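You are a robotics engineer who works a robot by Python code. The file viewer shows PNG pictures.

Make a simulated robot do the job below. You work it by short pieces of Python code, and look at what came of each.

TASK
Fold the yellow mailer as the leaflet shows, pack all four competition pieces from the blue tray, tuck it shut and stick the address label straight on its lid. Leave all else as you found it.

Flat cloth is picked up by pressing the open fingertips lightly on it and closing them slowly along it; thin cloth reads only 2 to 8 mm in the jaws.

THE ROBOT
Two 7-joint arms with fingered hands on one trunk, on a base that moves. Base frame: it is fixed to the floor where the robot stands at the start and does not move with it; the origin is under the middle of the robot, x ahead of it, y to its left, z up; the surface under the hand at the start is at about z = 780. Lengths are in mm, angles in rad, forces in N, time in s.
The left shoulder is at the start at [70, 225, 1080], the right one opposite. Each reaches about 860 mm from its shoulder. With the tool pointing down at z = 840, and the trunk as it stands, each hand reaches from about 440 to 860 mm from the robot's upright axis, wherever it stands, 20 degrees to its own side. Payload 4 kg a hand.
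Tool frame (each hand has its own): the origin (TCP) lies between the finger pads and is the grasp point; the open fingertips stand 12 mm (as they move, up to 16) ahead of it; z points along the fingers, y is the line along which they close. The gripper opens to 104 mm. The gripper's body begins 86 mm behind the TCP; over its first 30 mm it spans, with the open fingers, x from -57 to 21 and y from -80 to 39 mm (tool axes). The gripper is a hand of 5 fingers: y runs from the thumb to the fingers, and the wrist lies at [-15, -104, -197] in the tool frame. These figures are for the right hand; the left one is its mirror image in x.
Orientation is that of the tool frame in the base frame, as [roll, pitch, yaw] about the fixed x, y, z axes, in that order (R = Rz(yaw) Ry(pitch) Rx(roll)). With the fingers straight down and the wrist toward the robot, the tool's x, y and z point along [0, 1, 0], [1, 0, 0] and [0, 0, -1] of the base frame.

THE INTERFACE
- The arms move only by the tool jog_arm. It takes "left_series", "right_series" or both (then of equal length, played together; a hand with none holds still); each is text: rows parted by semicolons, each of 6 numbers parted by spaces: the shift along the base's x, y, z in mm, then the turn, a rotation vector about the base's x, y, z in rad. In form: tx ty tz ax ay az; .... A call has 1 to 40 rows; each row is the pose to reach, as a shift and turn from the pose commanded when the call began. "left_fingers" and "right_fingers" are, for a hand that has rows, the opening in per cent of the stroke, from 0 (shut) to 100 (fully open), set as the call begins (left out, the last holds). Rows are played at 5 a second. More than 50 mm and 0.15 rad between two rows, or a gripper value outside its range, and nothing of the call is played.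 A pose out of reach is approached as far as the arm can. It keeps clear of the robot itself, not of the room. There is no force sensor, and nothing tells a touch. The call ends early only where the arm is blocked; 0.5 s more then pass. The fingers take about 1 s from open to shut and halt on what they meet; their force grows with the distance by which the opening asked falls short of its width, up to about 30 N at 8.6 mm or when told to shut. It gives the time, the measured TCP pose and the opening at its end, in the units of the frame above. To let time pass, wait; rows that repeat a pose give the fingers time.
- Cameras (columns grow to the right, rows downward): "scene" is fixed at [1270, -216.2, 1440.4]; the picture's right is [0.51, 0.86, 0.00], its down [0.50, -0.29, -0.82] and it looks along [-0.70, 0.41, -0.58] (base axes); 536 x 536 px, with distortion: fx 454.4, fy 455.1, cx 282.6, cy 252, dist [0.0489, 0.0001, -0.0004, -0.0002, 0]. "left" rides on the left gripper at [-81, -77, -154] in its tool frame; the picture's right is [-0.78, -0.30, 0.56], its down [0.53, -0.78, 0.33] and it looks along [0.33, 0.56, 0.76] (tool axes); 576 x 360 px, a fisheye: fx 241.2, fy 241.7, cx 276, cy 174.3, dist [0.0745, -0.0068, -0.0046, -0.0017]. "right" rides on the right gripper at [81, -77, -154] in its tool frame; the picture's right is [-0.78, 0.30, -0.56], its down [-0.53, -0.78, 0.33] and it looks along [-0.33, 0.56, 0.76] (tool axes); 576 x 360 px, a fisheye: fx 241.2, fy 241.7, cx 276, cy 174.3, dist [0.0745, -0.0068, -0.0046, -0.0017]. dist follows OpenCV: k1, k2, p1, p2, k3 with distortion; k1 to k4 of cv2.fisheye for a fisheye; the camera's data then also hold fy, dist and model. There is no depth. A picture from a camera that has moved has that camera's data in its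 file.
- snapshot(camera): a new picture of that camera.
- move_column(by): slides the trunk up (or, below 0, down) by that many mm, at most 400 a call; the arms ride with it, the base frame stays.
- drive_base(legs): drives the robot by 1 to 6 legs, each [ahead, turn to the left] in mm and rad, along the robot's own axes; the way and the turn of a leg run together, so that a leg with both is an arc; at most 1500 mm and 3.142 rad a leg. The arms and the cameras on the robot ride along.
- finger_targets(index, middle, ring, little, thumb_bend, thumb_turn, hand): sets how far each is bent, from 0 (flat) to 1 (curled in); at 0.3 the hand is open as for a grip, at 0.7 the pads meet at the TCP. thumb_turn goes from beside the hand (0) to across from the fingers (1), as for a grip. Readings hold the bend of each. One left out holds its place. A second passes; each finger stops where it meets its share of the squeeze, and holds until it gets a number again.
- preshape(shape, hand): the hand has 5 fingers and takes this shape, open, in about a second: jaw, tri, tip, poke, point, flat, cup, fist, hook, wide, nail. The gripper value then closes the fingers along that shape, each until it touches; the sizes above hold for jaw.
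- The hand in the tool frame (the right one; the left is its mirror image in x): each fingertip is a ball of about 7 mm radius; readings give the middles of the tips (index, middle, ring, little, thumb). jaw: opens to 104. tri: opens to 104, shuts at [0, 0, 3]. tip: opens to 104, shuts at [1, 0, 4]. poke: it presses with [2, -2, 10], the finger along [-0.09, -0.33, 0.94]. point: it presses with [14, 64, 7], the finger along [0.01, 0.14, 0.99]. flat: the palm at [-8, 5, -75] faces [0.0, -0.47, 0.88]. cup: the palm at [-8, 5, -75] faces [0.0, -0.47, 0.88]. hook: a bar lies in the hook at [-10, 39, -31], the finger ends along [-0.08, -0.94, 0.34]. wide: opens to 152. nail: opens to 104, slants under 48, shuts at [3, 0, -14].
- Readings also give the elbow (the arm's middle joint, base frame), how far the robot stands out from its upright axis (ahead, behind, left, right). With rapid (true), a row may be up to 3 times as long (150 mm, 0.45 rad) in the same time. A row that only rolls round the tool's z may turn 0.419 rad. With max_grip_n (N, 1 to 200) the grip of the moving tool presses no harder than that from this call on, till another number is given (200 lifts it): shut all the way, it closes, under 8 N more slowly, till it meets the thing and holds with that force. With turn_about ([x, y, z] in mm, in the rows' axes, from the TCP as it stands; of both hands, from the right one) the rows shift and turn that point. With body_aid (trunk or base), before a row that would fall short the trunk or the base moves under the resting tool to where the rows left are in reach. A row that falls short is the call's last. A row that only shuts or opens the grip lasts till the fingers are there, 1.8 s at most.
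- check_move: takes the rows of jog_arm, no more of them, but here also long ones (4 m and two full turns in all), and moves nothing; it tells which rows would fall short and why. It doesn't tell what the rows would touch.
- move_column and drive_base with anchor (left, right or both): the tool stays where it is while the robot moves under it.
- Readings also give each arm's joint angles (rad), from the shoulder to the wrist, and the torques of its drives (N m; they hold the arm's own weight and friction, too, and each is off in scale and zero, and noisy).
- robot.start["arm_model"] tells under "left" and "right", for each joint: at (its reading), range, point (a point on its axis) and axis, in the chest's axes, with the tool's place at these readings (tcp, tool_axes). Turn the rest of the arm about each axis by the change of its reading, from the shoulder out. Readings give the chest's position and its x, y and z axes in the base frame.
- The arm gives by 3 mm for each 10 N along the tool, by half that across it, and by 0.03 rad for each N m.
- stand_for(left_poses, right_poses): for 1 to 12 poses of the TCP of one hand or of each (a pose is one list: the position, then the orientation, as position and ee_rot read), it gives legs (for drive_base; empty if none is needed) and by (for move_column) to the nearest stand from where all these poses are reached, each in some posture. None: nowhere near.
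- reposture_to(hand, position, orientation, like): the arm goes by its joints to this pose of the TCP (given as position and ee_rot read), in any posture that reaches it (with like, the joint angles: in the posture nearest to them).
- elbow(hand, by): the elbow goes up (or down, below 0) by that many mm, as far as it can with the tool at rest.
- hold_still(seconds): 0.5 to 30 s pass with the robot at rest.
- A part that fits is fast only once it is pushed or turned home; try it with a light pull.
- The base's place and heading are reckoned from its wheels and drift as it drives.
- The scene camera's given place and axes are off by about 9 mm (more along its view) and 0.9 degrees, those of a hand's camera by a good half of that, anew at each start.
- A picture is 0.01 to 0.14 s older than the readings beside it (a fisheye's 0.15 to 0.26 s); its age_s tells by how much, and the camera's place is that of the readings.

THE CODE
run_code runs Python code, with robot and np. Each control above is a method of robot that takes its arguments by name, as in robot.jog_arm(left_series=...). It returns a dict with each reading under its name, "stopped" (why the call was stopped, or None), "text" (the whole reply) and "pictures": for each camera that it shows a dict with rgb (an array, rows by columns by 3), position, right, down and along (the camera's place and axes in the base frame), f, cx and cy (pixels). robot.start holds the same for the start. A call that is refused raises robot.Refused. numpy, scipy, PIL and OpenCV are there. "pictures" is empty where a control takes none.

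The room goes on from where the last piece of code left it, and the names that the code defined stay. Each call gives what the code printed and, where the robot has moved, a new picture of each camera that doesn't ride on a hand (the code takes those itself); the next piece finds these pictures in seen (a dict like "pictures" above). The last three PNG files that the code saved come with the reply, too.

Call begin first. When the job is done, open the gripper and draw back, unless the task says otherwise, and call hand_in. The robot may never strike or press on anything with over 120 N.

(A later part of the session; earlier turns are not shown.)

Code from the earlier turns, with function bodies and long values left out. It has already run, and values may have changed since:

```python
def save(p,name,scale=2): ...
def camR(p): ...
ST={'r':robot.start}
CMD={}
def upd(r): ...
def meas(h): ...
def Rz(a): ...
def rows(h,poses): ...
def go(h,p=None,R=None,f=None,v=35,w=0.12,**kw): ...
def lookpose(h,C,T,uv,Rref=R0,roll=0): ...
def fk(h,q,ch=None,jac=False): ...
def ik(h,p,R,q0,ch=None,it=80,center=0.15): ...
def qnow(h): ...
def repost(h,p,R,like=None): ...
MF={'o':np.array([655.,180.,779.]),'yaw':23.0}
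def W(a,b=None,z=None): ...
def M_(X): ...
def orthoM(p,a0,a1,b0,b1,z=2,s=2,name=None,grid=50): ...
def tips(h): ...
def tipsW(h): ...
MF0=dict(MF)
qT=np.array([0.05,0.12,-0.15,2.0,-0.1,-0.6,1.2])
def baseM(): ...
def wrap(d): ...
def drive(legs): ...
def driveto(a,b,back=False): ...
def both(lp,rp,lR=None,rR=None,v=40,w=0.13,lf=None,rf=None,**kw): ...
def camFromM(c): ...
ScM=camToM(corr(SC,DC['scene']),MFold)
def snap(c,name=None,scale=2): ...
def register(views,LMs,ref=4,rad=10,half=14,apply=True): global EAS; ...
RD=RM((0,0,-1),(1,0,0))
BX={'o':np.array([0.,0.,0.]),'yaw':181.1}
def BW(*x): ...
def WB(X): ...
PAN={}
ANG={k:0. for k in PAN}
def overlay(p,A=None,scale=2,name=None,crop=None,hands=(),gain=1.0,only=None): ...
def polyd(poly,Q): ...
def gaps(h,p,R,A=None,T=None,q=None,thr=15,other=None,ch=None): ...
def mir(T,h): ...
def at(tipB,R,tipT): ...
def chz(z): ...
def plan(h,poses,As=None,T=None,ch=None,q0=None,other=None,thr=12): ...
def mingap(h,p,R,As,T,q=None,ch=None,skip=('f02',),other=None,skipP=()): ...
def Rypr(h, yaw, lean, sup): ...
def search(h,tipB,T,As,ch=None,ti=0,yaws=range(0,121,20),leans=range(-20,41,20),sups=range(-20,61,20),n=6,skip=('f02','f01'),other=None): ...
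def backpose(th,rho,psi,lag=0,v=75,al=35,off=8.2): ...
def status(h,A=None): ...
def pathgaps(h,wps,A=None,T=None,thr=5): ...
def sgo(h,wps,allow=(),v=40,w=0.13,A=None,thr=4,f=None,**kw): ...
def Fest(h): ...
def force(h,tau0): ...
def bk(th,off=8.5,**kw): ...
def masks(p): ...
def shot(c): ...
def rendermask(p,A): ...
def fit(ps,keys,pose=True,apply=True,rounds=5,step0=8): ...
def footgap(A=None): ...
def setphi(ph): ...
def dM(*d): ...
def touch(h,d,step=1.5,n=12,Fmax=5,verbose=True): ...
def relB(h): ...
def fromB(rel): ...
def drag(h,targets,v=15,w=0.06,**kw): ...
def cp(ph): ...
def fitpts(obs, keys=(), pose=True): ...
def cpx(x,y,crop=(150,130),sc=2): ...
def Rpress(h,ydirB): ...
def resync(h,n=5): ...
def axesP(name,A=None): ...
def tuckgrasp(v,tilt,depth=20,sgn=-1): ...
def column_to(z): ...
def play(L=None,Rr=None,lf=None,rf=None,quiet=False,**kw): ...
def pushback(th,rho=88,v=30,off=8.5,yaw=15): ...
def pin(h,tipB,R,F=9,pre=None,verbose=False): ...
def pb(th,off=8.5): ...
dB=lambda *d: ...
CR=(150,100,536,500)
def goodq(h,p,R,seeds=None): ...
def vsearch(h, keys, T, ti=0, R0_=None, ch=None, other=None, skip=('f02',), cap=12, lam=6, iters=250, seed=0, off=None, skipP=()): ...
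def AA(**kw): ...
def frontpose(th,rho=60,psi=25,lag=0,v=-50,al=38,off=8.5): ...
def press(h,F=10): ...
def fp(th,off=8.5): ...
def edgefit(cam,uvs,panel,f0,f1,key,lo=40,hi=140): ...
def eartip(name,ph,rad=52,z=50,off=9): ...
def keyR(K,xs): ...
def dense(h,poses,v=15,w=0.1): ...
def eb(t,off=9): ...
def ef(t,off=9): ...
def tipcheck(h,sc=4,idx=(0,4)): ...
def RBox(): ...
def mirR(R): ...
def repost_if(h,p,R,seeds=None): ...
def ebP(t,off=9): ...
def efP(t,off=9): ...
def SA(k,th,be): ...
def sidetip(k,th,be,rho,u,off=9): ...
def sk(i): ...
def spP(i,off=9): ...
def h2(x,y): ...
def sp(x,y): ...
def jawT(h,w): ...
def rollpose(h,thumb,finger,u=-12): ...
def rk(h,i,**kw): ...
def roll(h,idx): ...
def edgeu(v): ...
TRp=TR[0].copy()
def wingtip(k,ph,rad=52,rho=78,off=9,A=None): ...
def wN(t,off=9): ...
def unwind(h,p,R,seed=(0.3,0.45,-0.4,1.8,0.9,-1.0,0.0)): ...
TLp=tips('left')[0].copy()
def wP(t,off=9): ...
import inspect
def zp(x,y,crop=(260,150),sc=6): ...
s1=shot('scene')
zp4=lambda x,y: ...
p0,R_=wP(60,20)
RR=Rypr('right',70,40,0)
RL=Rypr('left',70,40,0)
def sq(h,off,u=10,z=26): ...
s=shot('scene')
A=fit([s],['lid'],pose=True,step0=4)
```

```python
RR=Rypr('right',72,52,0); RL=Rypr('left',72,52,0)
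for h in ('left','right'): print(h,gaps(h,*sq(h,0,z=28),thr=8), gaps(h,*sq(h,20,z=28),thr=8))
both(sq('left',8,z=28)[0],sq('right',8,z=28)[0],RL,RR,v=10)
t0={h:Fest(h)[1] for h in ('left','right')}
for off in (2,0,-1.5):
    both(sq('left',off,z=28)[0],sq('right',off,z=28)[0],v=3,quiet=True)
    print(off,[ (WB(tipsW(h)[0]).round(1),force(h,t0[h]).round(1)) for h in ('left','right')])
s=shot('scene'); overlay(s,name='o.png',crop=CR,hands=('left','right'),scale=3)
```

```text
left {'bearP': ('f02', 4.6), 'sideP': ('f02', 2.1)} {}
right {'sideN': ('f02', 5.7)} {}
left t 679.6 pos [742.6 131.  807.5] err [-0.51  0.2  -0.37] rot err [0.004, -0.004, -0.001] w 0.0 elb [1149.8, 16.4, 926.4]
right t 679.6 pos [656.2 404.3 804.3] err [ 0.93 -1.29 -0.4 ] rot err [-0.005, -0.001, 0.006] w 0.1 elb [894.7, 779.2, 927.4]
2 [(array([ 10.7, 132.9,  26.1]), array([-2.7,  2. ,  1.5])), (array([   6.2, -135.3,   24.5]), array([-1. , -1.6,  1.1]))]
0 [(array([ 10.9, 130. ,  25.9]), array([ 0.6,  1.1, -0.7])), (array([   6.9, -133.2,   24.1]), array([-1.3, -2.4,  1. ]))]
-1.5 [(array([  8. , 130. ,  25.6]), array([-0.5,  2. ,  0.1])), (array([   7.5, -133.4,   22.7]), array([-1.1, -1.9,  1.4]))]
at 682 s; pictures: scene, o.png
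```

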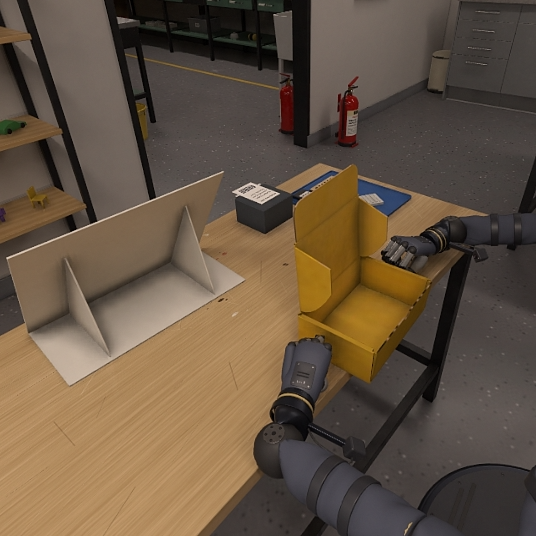

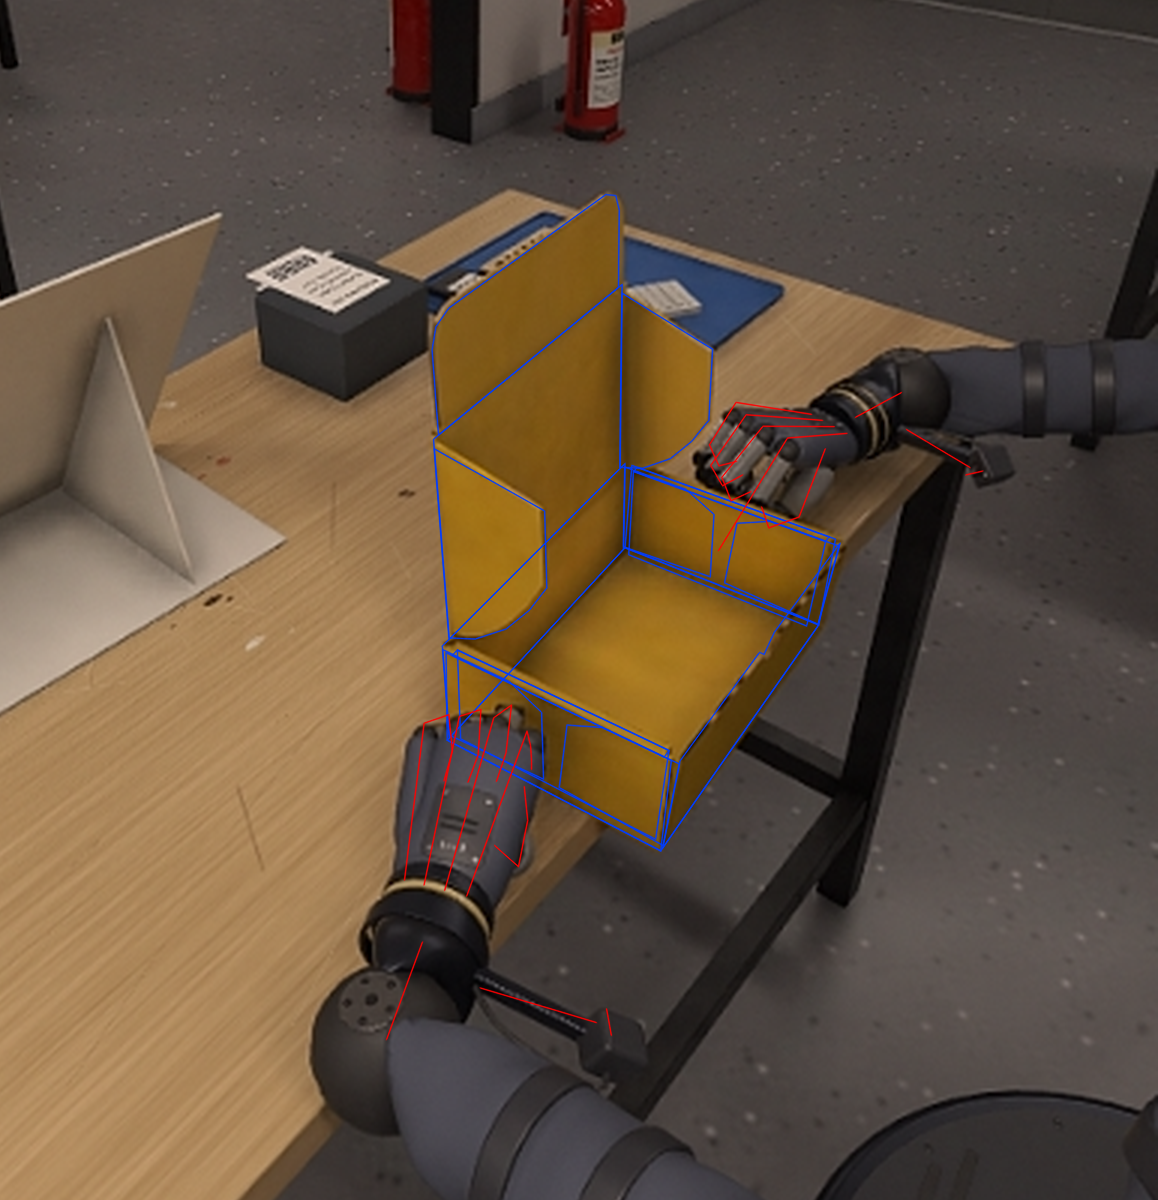

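```python
for off in (-3.5,-5.5):
    both(sq('left',off,z=28)[0],sq('right',off-1,z=31)[0],v=3,quiet=True)
    print(off,[ (WB(tipsW(h)[0]).round(1),force(h,t0[h]).round(1),np.round(tips(h)[0],1)) for h in ('left','right')])
```

```text
-3.5 [(array([ 10.3, 130.3,  25.9]), array([ 0.2,  3.6, -1. ]), array([-2.5, -1.9,  1.7])), (array([   6.3, -134.1,   24.7]), array([-0.5, -4. , -0.5]), array([ 2.8, -3.2,  1.3]))]
-5.5 [(array([  8.9, 129.2,  26.7]), array([-0.2,  7. ,  0.9]), array([-2.5, -1.9,  1.7])), (array([   5.7, -131.6,   25.8]), array([ 0. , -6.1, -0.9]), array([ 3.2, -3.1,  2.3]))]
at 684 s; pictures: scene
```

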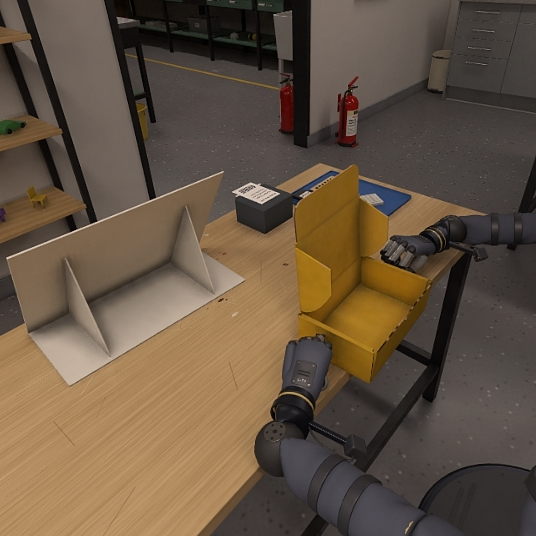

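```python
def slide2(a,b,yaw,v=8):
    o0=BX['o'].copy(); y0=BX['yaw']
    dy=(yaw-y0+180)%360-180
    n=int(max(np.hypot(a-o0[0],b-o0[1]),abs(dy)*2.3)/v)+1
    c0=W(o0[0],o0[1],0); Ls=[];Rs=[]
    for i in range(1,n+1):
        t=i/n; t=0.5*t+0.5*(3*t*t-2*t**3)
        c=W(o0[0]+t*(a-o0[0]),o0[1]+t*(b-o0[1]),0); Rr_=Rz(dy*t)
        Ls.append((c+Rr_@(CMD['left'][0]-c0),Rr_@CMD['left'][1])); Rs.append((c+Rr_@(CMD['right'][0]-c0),Rr_@CMD['right'][1]))
    r=robot.check_move(left_series=rows('left',Ls[-1:]),right_series=rows('right',Rs[-1:]))
    if 'fall short' in r['text']: print(r['text']); raise RuntimeError
    play(L=Ls,Rr=Rs); BX['o']=np.array([a,b,o0[2]],float); BX['yaw']=y0+dy
slide2(-80,-60,-1,v=6)
print([ (WB(tipsW(h)[0]).round(1),force(h,t0[h]).round(1)) for h in ('left','right')])
s=shot('scene'); A=fit([s],['lid'],pose=True,step0=4,apply=False); overlay(s,name='o.png',crop=CR,hands=('left','right'),scale=3)
```

```text
left t 686.7 pos [678.  148.1 807. ] err [-0.01 -5.26 -0.87] rot err [-0.005, -0.003, 0.003] w 0.0 elb [1086.3, 26.7, 921.3]
right t 686.7 pos [603.3 406.  806.7] err [-0.92  2.82 -1.  ] rot err [0.007, 0.004, 0.004] w 0.1 elb [862.9, 762.7, 929.8]
[(array([ 11.5, 128.7,  26.3]), array([-6. , 15.6,  0.4])), (array([   8.2, -132.3,   24.3]), array([ -4.6, -11.7,  -0. ]))]
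fit {'lid': -0.3} [-77.5 -65.8   0. ] 358.2
at 687 s; pictures: scene, o.png
```

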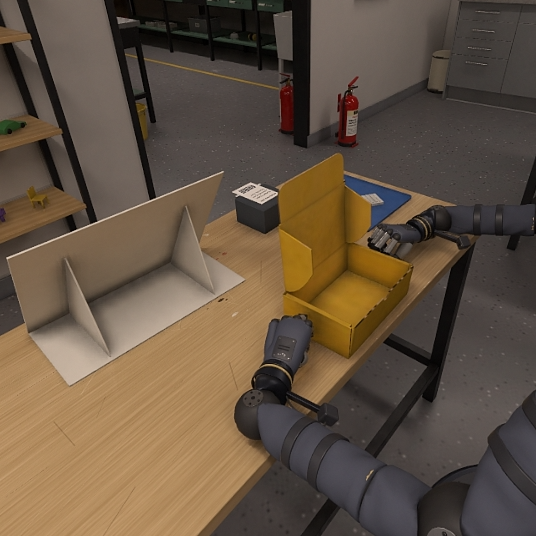

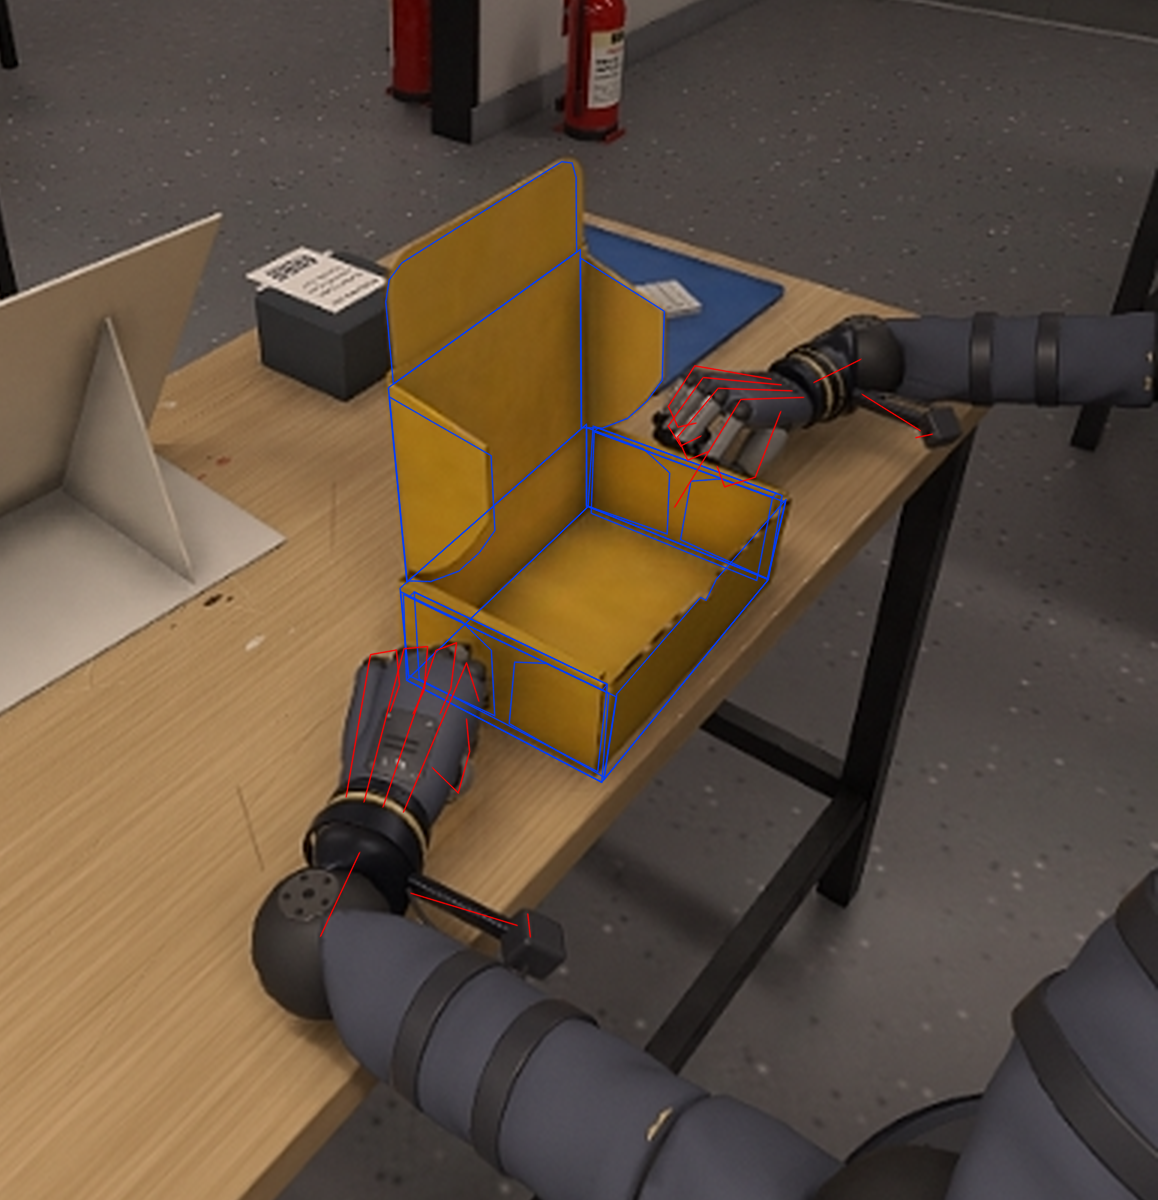

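```python
slide2(-20,-165,-3,v=7)
both(CMD['left'][0]+dB(0,22,2),CMD['right'][0]+dB(0,-22,6),v=5)
both(CMD['left'][0]+dB(-20,40,110),CMD['right'][0]+dB(-20,-40,110),v=25)
s=shot('scene'); A=fit([s],['lid'],pose=True,step0=4); overlay(s,name='o.png',crop=CR,hands=('left','right'),scale=3)
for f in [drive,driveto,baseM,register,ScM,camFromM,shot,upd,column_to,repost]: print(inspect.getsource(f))
print(MF)
```

```text
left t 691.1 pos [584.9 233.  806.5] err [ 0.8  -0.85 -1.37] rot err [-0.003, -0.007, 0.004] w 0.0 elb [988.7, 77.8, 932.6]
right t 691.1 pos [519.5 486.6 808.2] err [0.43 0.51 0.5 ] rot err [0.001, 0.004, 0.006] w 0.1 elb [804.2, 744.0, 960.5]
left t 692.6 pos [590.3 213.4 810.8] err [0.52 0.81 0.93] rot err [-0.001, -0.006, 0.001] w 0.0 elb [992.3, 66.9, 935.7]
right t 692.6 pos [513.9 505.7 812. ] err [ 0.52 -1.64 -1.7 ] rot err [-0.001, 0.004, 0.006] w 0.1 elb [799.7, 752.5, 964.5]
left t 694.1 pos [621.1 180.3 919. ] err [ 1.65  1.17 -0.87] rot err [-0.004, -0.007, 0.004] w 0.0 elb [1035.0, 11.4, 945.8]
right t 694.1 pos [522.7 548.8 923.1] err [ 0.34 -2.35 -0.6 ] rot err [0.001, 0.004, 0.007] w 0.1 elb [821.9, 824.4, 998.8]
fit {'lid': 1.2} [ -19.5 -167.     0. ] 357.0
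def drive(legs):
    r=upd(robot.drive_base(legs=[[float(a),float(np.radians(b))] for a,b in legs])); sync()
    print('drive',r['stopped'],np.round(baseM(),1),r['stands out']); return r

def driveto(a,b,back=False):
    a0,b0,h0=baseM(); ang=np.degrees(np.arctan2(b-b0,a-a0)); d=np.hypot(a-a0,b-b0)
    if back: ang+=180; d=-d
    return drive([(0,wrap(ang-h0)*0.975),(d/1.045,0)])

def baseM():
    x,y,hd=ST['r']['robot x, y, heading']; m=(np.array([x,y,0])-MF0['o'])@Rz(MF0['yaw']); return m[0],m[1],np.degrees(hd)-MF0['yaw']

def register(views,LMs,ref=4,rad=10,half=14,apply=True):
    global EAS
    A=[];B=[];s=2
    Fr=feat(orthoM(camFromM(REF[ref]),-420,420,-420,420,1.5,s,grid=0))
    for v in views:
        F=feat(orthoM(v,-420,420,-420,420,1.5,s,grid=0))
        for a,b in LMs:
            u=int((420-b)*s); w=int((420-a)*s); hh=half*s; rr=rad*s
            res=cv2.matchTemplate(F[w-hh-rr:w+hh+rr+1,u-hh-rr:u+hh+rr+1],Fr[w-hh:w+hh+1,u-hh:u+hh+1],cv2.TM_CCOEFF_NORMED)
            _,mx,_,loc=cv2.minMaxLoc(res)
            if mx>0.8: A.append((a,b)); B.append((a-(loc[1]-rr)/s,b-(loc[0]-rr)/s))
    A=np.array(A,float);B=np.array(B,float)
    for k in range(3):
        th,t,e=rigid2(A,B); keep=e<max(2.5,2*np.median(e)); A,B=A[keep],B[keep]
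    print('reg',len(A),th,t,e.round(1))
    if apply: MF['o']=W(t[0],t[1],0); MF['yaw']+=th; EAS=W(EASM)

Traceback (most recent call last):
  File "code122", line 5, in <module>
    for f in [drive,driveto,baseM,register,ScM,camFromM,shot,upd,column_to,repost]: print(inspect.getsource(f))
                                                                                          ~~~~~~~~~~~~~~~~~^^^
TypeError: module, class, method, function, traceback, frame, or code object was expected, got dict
at 694 s; pictures: scene, o.png
```

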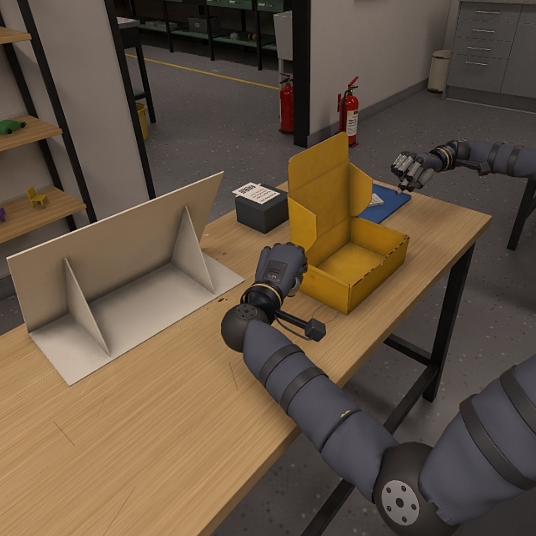

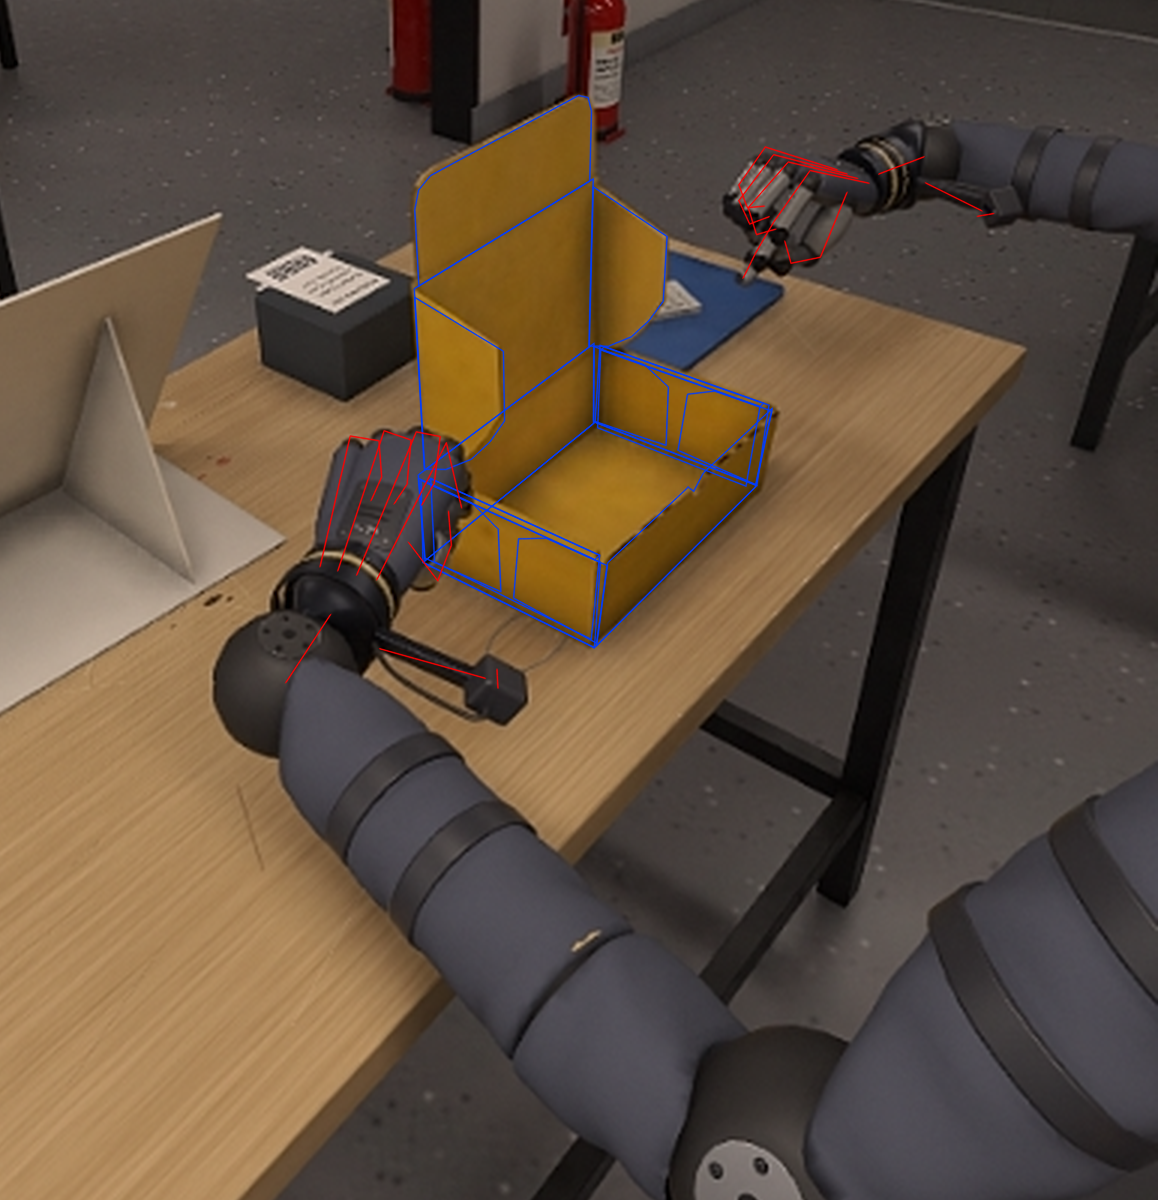

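```python
print(MF,MF0,ScM.keys(),RD.round(2),baseM())
print(ST['r']['text'])
```

```text
{'o': array([593.62, 197.82, 779.3 ]), 'yaw': np.float64(197.98604382616674)} {'o': array([657.42, 180.7 , 779.3 ]), 'yaw': 22.5} dict_keys(['position', 'right', 'down', 'along', 'f', 'cx', 'cy', 'fy', 'dist', 'model', 'age_s', 'rgb']) [[ 0.31 -0.95  0.  ]
 [-0.95 -0.31  0.  ]
 [ 0.    0.   -1.  ]] (np.float64(528.368121613221), np.float64(55.31197034386699), np.float64(-182.81359107760434))
t: 694.1
left_position: [621.1, 180.3, 919.0]
left_ee_rot: [2.241, 0.004, -2.566]
left_width: 0.0
left_shape: poke
left_bend: [0.71, 0.93, 0.95, 0.96, 1.0, 1.0]
left_fingertips: [[-1.8, -1.0, 3.3], [9.2, -3.8, -47.7], [24.3, -6.5, -55.2], [37.0, -7.3, -62.1], [-6.4, -4.0, -41.5]]
left_joint angles: [0.492, 0.463, -0.454, 1.374, 2.087, -1.044, -1.445]
left_joint torques: [10.97, 3.11, 4.33, 5.94, 1.4, 0.43, 0.1]
left_elbow: [1035.0, 11.4, 945.8]
right_position: [522.7, 548.8, 923.1]
right_ee_rot: [2.235, 0.004, -0.049]
right_width: 0.1
right_shape: poke
right_bend: [0.71, 0.93, 0.95, 0.96, 1.0, 1.0]
right_fingertips: [[2.2, 1.1, 3.1], [-8.9, -4.2, -47.1], [-25.1, -7.4, -55.2], [-37.6, -9.3, -62.2], [6.2, -3.6, -41.3]]
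right_joint angles: [0.302, 0.862, -0.22, 1.236, 2.463, -1.293, -1.653]
right_joint torques: [11.13, 10.17, 4.26, 4.65, 1.11, -0.29, -0.06]
right_elbow: [821.9, 824.4, 998.8]
left joints allow a turn about the tool's z of: [1.92, -0.698]
right joints allow a turn about the tool's z of: [1.222, -1.745]
trunk travel left (down, up): [-699.0, 241.0]
robot x, y, heading: [1124.4, 434.0, -2.798]
stands out: [613.0, 270.0, 439.0, 572.0]
chest position: [1127.6, 430.7, 1202.7]
chest axes: [[-0.9413, -0.3375, 0.0], [0.3375, -0.9413, 0.0], [0.0, 0.0, 1.0]]
at 694 s; pictures: none, as the robot has not moved
```

```python
def tryview(h,C,T,uvs=((380,150),(330,120),(288,120),(420,120)),rolls=(-40,-20,0,20,40),Rref=None):
    out=[]
    for uv in uvs:
        for ro in rolls:
            p,R=lookpose(h,W(*C),W(*T),uv,Rref=RD if Rref is None else Rref,roll=ro)
            q,e,pts,m=ik(h,p,R,qnow(h))
            if e<1:
                g=gaps(h,p,R,None,None,q,30)
                out.append((round(m,2),uv,ro,M_(p).round(),g))
    out.sort(key=lambda x:-x[0])
    for o in out[:6]: print(o)
tryview('right',(0,-470,300),(150,-480,0))
tryview('right',(20,-380,270),(150,-480,0))
tryview('right',(-20,-600,250),(150,-480,0))
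```

```text
(np.float64(1.04), (288, 120), 40, array([  11., -456.,  110.]), {})
(np.float64(1.02), (330, 120), 40, array([  11., -426.,  114.]), {})
(np.float64(0.96), (380, 150), 40, array([  34., -390.,  130.]), {})
(np.float64(0.84), (288, 120), 20, array([   9., -483.,  110.]), {})
(np.float64(0.84), (420, 120), 40, array([   6., -367.,  139.]), {})
(np.float64(0.77), (330, 120), 20, array([  -0., -453.,  110.]), {})
(np.float64(1.12), (380, 150), 40, array([  65., -349.,   87.]), {})
(np.float64(1.12), (420, 120), 40, array([  46., -317.,   92.]), {'back': ('f02', 18.9), 'lid': ('f02', 24.4), 'bearN': ('f02', 19.3), 'sideN': ('f02', 16.3), 'spineN': ('f02', 16.4), 'innerN': ('f02', 21.8), 'wingN': ('f02', 23.8)})
(np.float64(1.07), (380, 150), 20, array([  37., -367.,   80.]), {})
(np.float64(1.04), (330, 120), 40, array([  35., -382.,   80.]), {})
(np.float64(0.94), (420, 120), 20, array([  10., -341.,   83.]), {})
(np.float64(0.91), (330, 120), 20, array([  18., -407.,   81.]), {})
(np.float64(0.25), (288, 120), 40, array([   5., -523.,   77.]), {})
at 694 s; pictures: none, as the robot has not moved
```

```python
def look(h,C,T,uv=(380,150),roll=0,Rref=None,thr=12,via=()):
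    p,R=lookpose(h,W(*C),W(*T),uv,Rref=RD if Rref is None else Rref,roll=roll)
    sgo(h,list(via)+[(p,R)],thr=thr,quiet=True); upd(robot.hold_still(seconds=0.5))
    return snap(h)
def toM(c):
    d=dict(c); Rm=Rz(MF['yaw']); d['position']=M_(c['position']); d['right'],d['down'],d['along']=camR(c)@Rm; return d
T1=look('right',(10,-470,290),(150,-480,0),(300,120),40); save(T1,'t1.png',2)
T2=look('right',(40,-390,270),(150,-480,0),(380,130),40); save(T2,'t2.png',2)
orthoM(T1,-30,400,-660,-180,z=3,s=2,name='t1o.png')
TREF=[toM(T1),toM(T2)]
```

```text
at 700 s; pictures: scene, t1.png, t2.png, t1o.png
```

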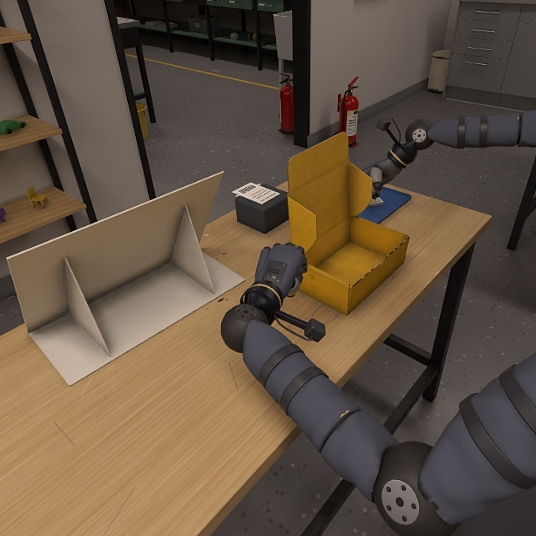

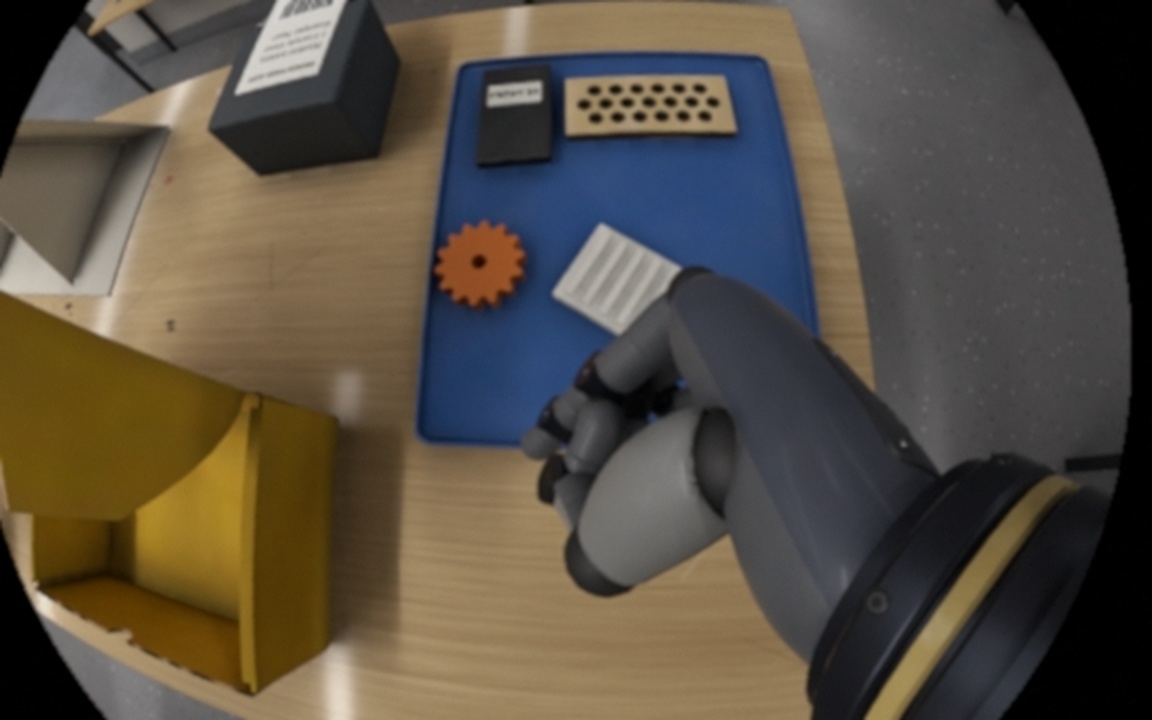

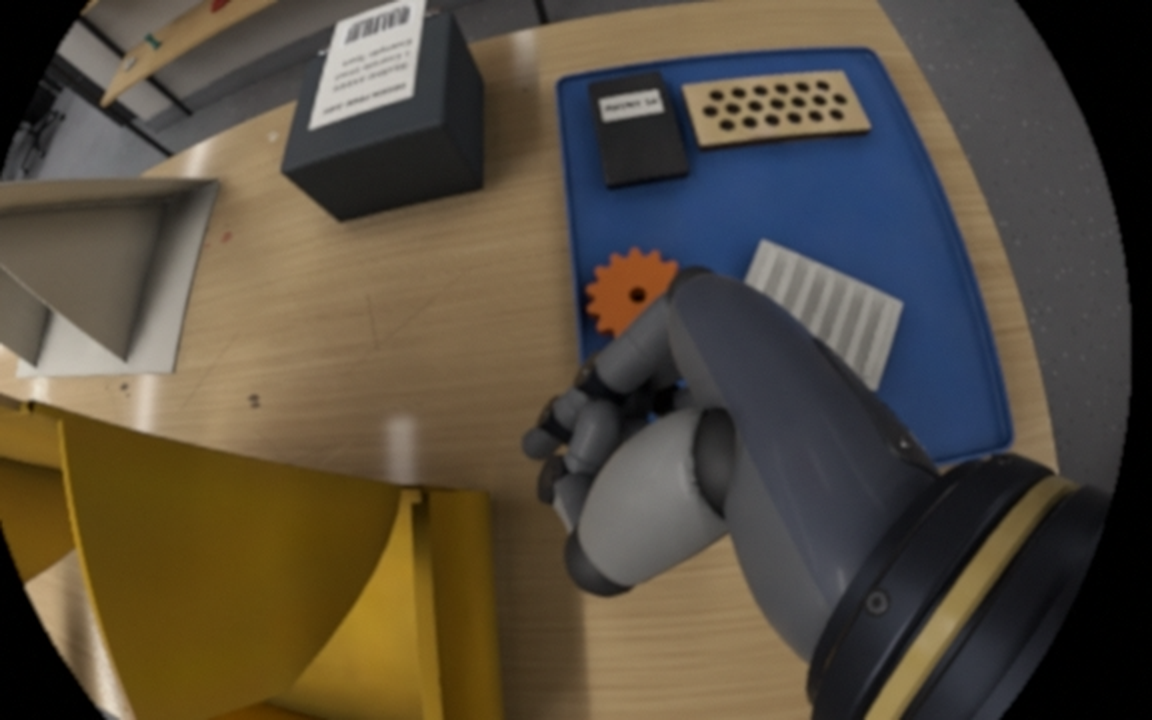

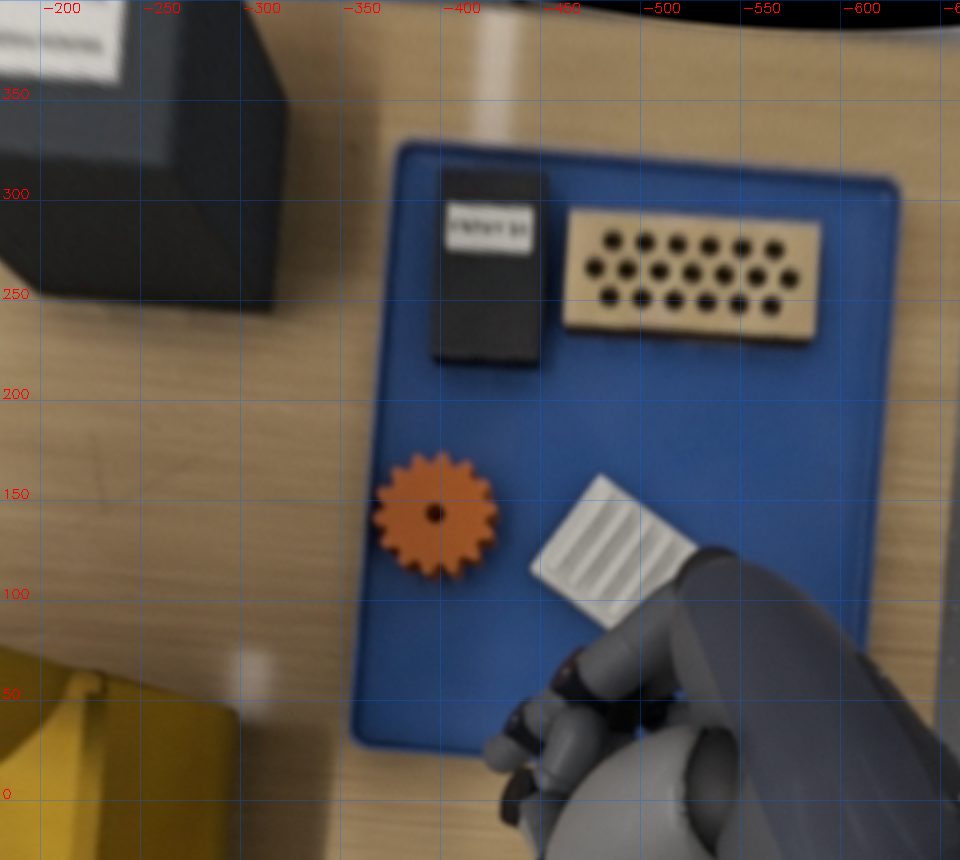

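```python
print(qT if not isinstance(qT,dict) else qT)
for h in ('left','right'):
    q=qT[h] if isinstance(qT,dict) else qT
    p,R,pts=fk(h,q); print(h,M_(p),M_(np.array(pts)).round(), (Rz(MF['yaw']).T@R).round(2))
    print(qnow(h), M_(meas(h)[0]))
```

```text
[ 0.05  0.12 -0.15  2.   -0.1  -0.6   1.2 ]
left [ 17.75 112.93 181.81] [[-514.  100.  425.]
 [-516.  170.  425.]
 [-512.  182.  326.]
 [-481.  207.   98.]
 [-384.  193.  124.]
 [-198.  160.  217.]
 [-144.  157.  210.]] [[-0.08  0.68  0.73]
 [ 0.56  0.64 -0.53]
 [-0.82  0.36 -0.43]]
[ 0.49  0.46 -0.45  1.37  2.09 -1.04 -1.45] [-20.82  25.18 139.6 ]
right [  26.97 -191.17  181.77] [[-505. -210.  424.]
 [-503. -280.  424.]
 [-497. -292.  326.]
 [-465. -316.   98.]
 [-370. -295.  124.]
 [-186. -251.  217.]
 [-131. -245.  210.]] [[ 0.05  0.72  0.69]
 [ 0.56 -0.59  0.57]
 [ 0.83  0.36 -0.43]]
[ 0.86  0.96 -1.01  1.32  1.49 -0.81  0.94] [  58.36 -349.8    81.2 ]
at 700 s; pictures: none, as the robot has not moved
```

```python
sgo('right',[(W(0,-400,200),Rypr('right',20,40,0))],thr=12)
sgo('left',[(W(-30,90,200),Rypr('left',40,50,0))],thr=12)
column_to(1430)
for h in ('left','right'):
    p,R,pts=fk(h,qT); repost(h,p,R,qT)
print(ST['r']['stands out'])
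for h in ('left','right'): status(h)
```

```text
right t 702.5 pos [469.2 576.4 976.7] err [-0.9  -1.87 -2.6 ] rot err [0.001, -0.001, 0.008] w 0.1 elb [853.8, 914.1, 1128.7]
left t 704.1 pos [649.  122.8 980.4] err [-0.94  1.32  1.1 ] rot err [0.003, -0.002, -0.001] w 0.0 elb [1144.3, -52.6, 986.7]
column [1126.9, 431.1, 1429.6] None [array([-0.5,  2.2, -1.6]), array([ 0.8, -0.4, -2.7])]
left [609.6, 83.8, 1186.2] [0.321, 0.674, -0.703, 2.0, -0.473, -0.81, 2.164] [1112.7, -21.1, 1185.0]
right [510.4, 370.9, 1187.0] [0.311, 0.668, -0.696, 1.998, -0.485, -0.801, 2.171] [826.3, 770.3, 1179.6]
[616.0, 270.0, 499.0, 498.0]
left tipB [ 26.7 278.7 406.5] thumbB [ -8.4 296.2 428.8] q [ 0.32  0.67 -0.7   2.   -0.48 -0.81  2.16] elb [-426.  369.  406.] {}
right tipB [ 49.3 -18.4 408.6] thumbB [ 16.3 -40.6 429.3] q [ 0.31  0.67 -0.7   2.   -0.48 -0.8   2.17] elb [-398. -473.  400.] {}
at 713 s; pictures: scene
```

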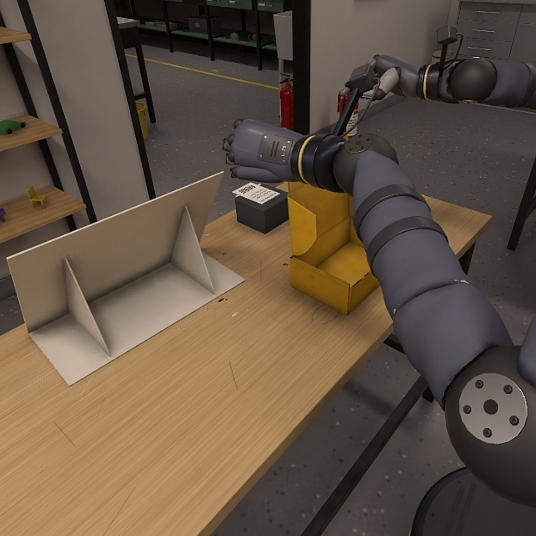

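```python
for h in ('left','right'):
    r=upd(robot.elbow(hand=h,by=-100)); print(r['stopped'],r[h+'_joint angles'],M_(r[h+'_elbow']).round())
print(ST['r']['stands out'])
l=snap('left','l.png'); r_=snap('right','r.png')
```

```text
None [0.059, 0.168, -0.187, 1.998, -0.143, -0.611, 1.288] [-479.  225.  328.]
None [0.056, 0.166, -0.183, 1.998, -0.141, -0.604, 1.286] [-463. -329.  323.]
[616.0, 270.0, 336.0, 335.0]
at 716 s; pictures: scene, l.png, r.png
```

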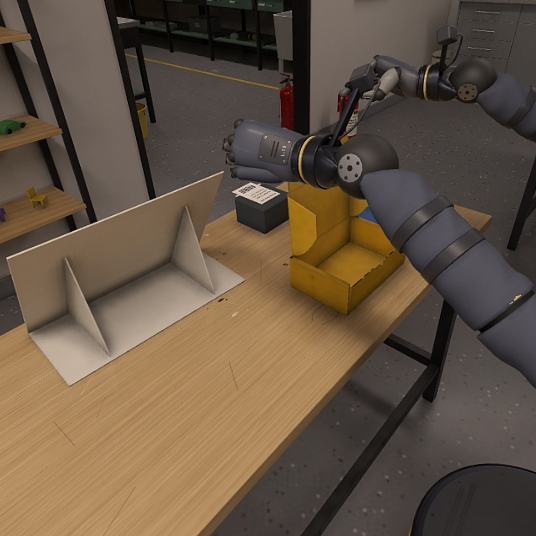

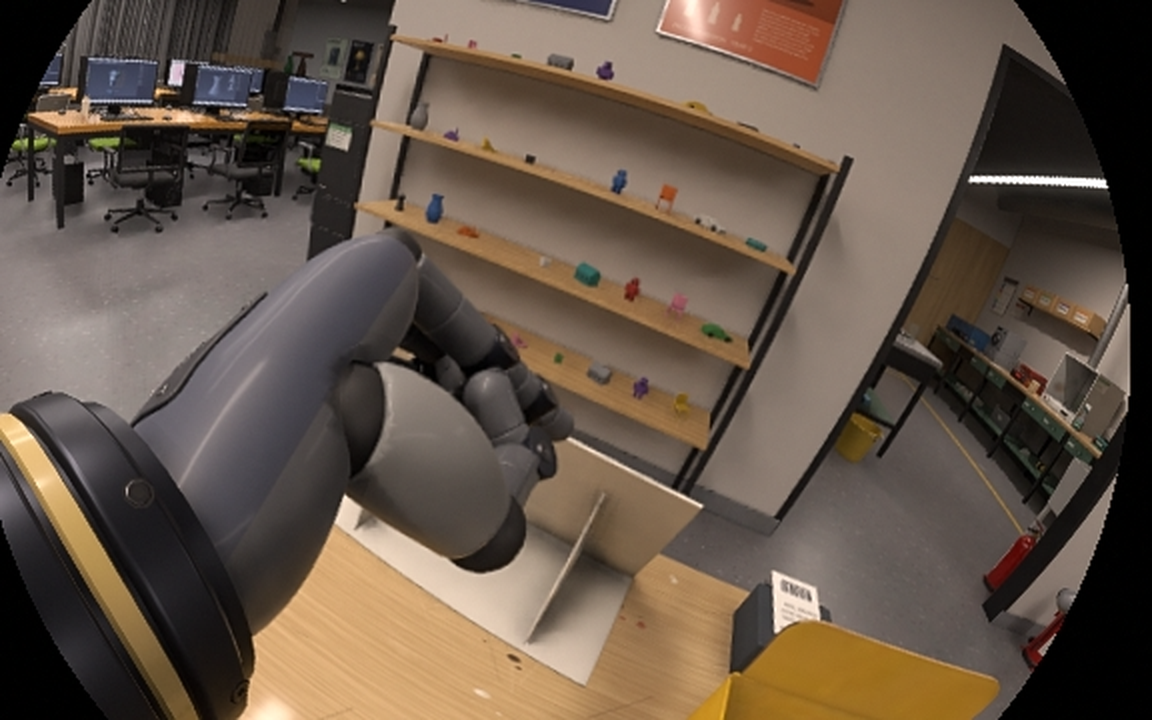

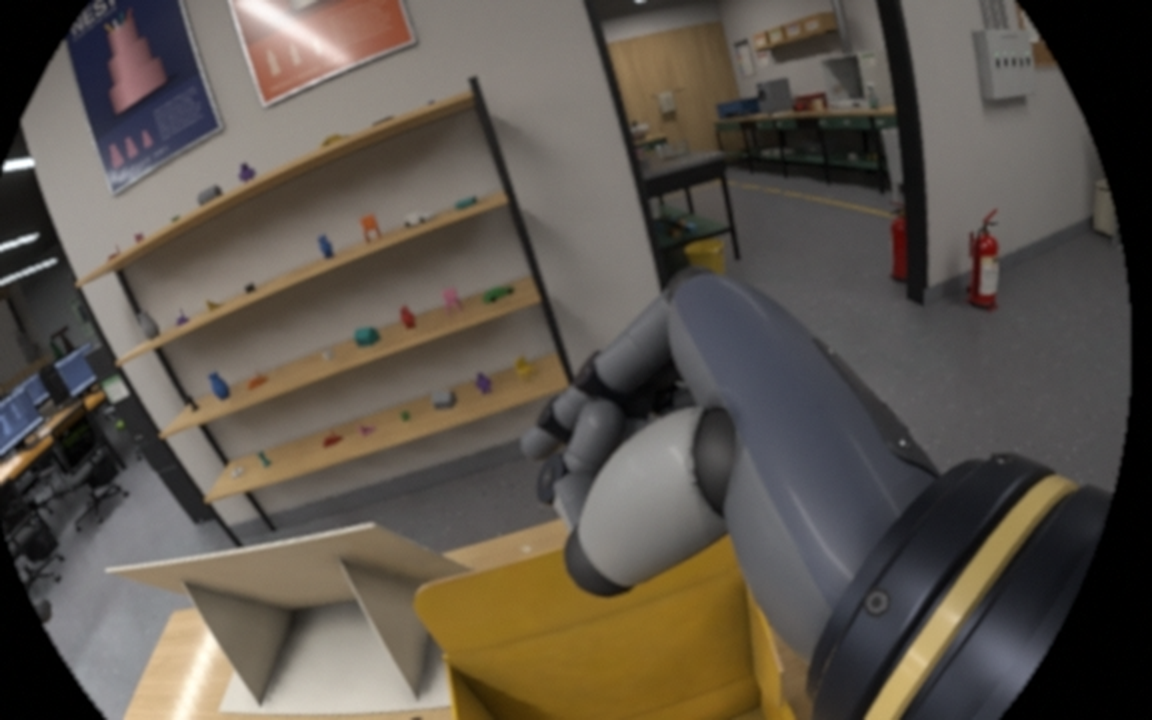

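```python
def robM():
    x,y,hd=ST['r']['robot x, y, heading']; m=M_(np.array([x,y,0.])); return np.array([m[0],m[1],wrap(np.degrees(hd)-MF['yaw'])])
print(robM())
drive([(0,-73*0.975)]); print(robM())
a0,b0,h0=robM()
drive([(262/1.045,0)]); print(robM())
```

```text
[-577.77  -60.74    1.7 ]
drive None [528.2  49.  104.6] [616.0, 270.0, 336.0, 334.0]
[-578.14  -54.42  -70.9 ]
drive None [466.3 300.8 104.9] [618.0, 270.0, 336.0, 335.0]
[-496.55 -300.54  -70.62]
at 722 s; pictures: scene
```

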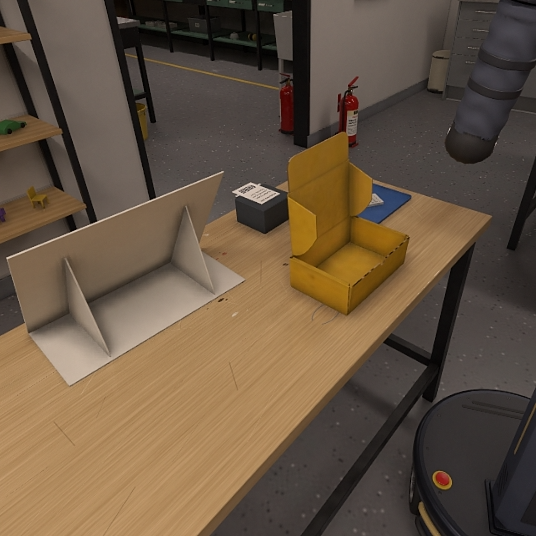

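```python
drive([(0,69*0.975)]); print(robM())
print(ST['r']['stands out'])
for h in ('left','right'): status(h)
tryview('right',(10,-470,290),(150,-480,0),Rref=Rypr('right',0,0,0))
tryview('right',(120,-470,290),(200,-480,0),Rref=Rypr('right',0,0,0))
```

```text
drive None [ 466.1  293.  -188.4] [616.0, 270.0, 334.0, 335.0]
[-496.99 -292.83   -3.86]
[616.0, 270.0, 334.0, 335.0]
left tipB [135.6 -15.4 407.4] thumbB [102.3   5.3 429.7] q [ 0.06  0.17 -0.19  2.   -0.15 -0.61  1.29] elb [-372.  -27.  323.] {}
right tipB [ 132.2 -312.7  407.4] thumbB [  97.3 -331.7  428.1] q [ 0.06  0.17 -0.18  2.   -0.14 -0.6   1.29] elb [-409. -580.  325.] {}
(np.float64(0.92), (288, 120), 0, array([  22., -509.,  103.]), {})
(np.float64(0.9), (288, 120), 20, array([  16., -483.,   99.]), {})
(np.float64(0.89), (330, 120), 0, array([   5., -484.,   99.]), {})
(np.float64(0.89), (330, 120), 20, array([   7., -453.,  100.]), {})
(np.float64(0.88), (288, 120), -20, array([  36., -531.,  111.]), {})
(np.float64(0.86), (380, 150), 20, array([  18., -411.,  108.]), {})
(np.float64(0.62), (288, 120), 40, array([  94., -455.,  101.]), {})
(np.float64(0.6), (330, 120), 40, array([  98., -423.,  106.]), {})
(np.float64(0.55), (288, 120), 20, array([  91., -482.,  101.]), {})
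(np.float64(0.46), (380, 150), 40, array([ 126., -388.,  118.]), {})
(np.float64(0.38), (330, 120), 20, array([  84., -450.,  103.]), {})
(np.float64(0.35), (420, 120), 40, array([ 104., -362.,  133.]), {})
at 725 s; pictures: scene
```

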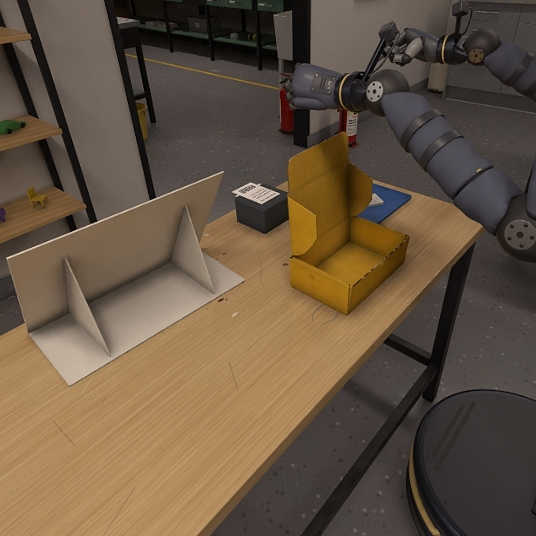

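```python
sgo('left',[(W(-30,90,440),Rypr('left',-5,65,20))],thr=20)
sgo('right',[(W(30,-490,390),Rypr('right',0,25,0))],thr=20)
column_to(1230)
for h in ('left','right'): status(h)
T3=look('right',(10,-470,290),(150,-480,0),(300,120),40); save(T3,'t3.png',2)
orthoM(T3,-30,400,-660,-180,z=3,s=2,name='t3o.png')
status('right')
```

```text
left t 727.8 pos [ 651.   121.3 1219.1] err [ 1.06 -0.18 -0.2 ] rot err [0.002, -0.002, -0.003] w 0.0 elb [1152.3, 261.6, 1195.9]
right t 730.1 pos [ 415.1  653.9 1168.2] err [ 1.32 -0.71 -1.1 ] rot err [0.002, -0.001, 0.003] w 0.1 elb [704.7, 972.4, 1170.2]
column [975.4, 632.8, 1231.4] None [array([2.7, 1.1, 1. ]), array([ 0. , -0.9,  0.4])]
left tipB [-24.6 253.2 240.2] thumbB [-66.6 258.6 256. ] q [-0.65  0.55  0.55  2.06 -0.27  0.34  1.2 ] elb [-551.  116.  221.] {}
right tipB [  68.7 -316.8  189.2] thumbB [  45.6 -314.   227.5] q [ 0.34  0.58 -0.57  2.22  0.02 -1.27  0.75] elb [-345. -706.  193.] {}
right tipB [  53.2 -274.3   99.3] thumbB [  57.4 -298.3  136.9] q [ 0.33  0.33 -0.29  1.84  0.62 -1.49  1.02] elb [-331. -635.  160.] {}
at 736 s; pictures: scene, t3.png, t3o.png
```

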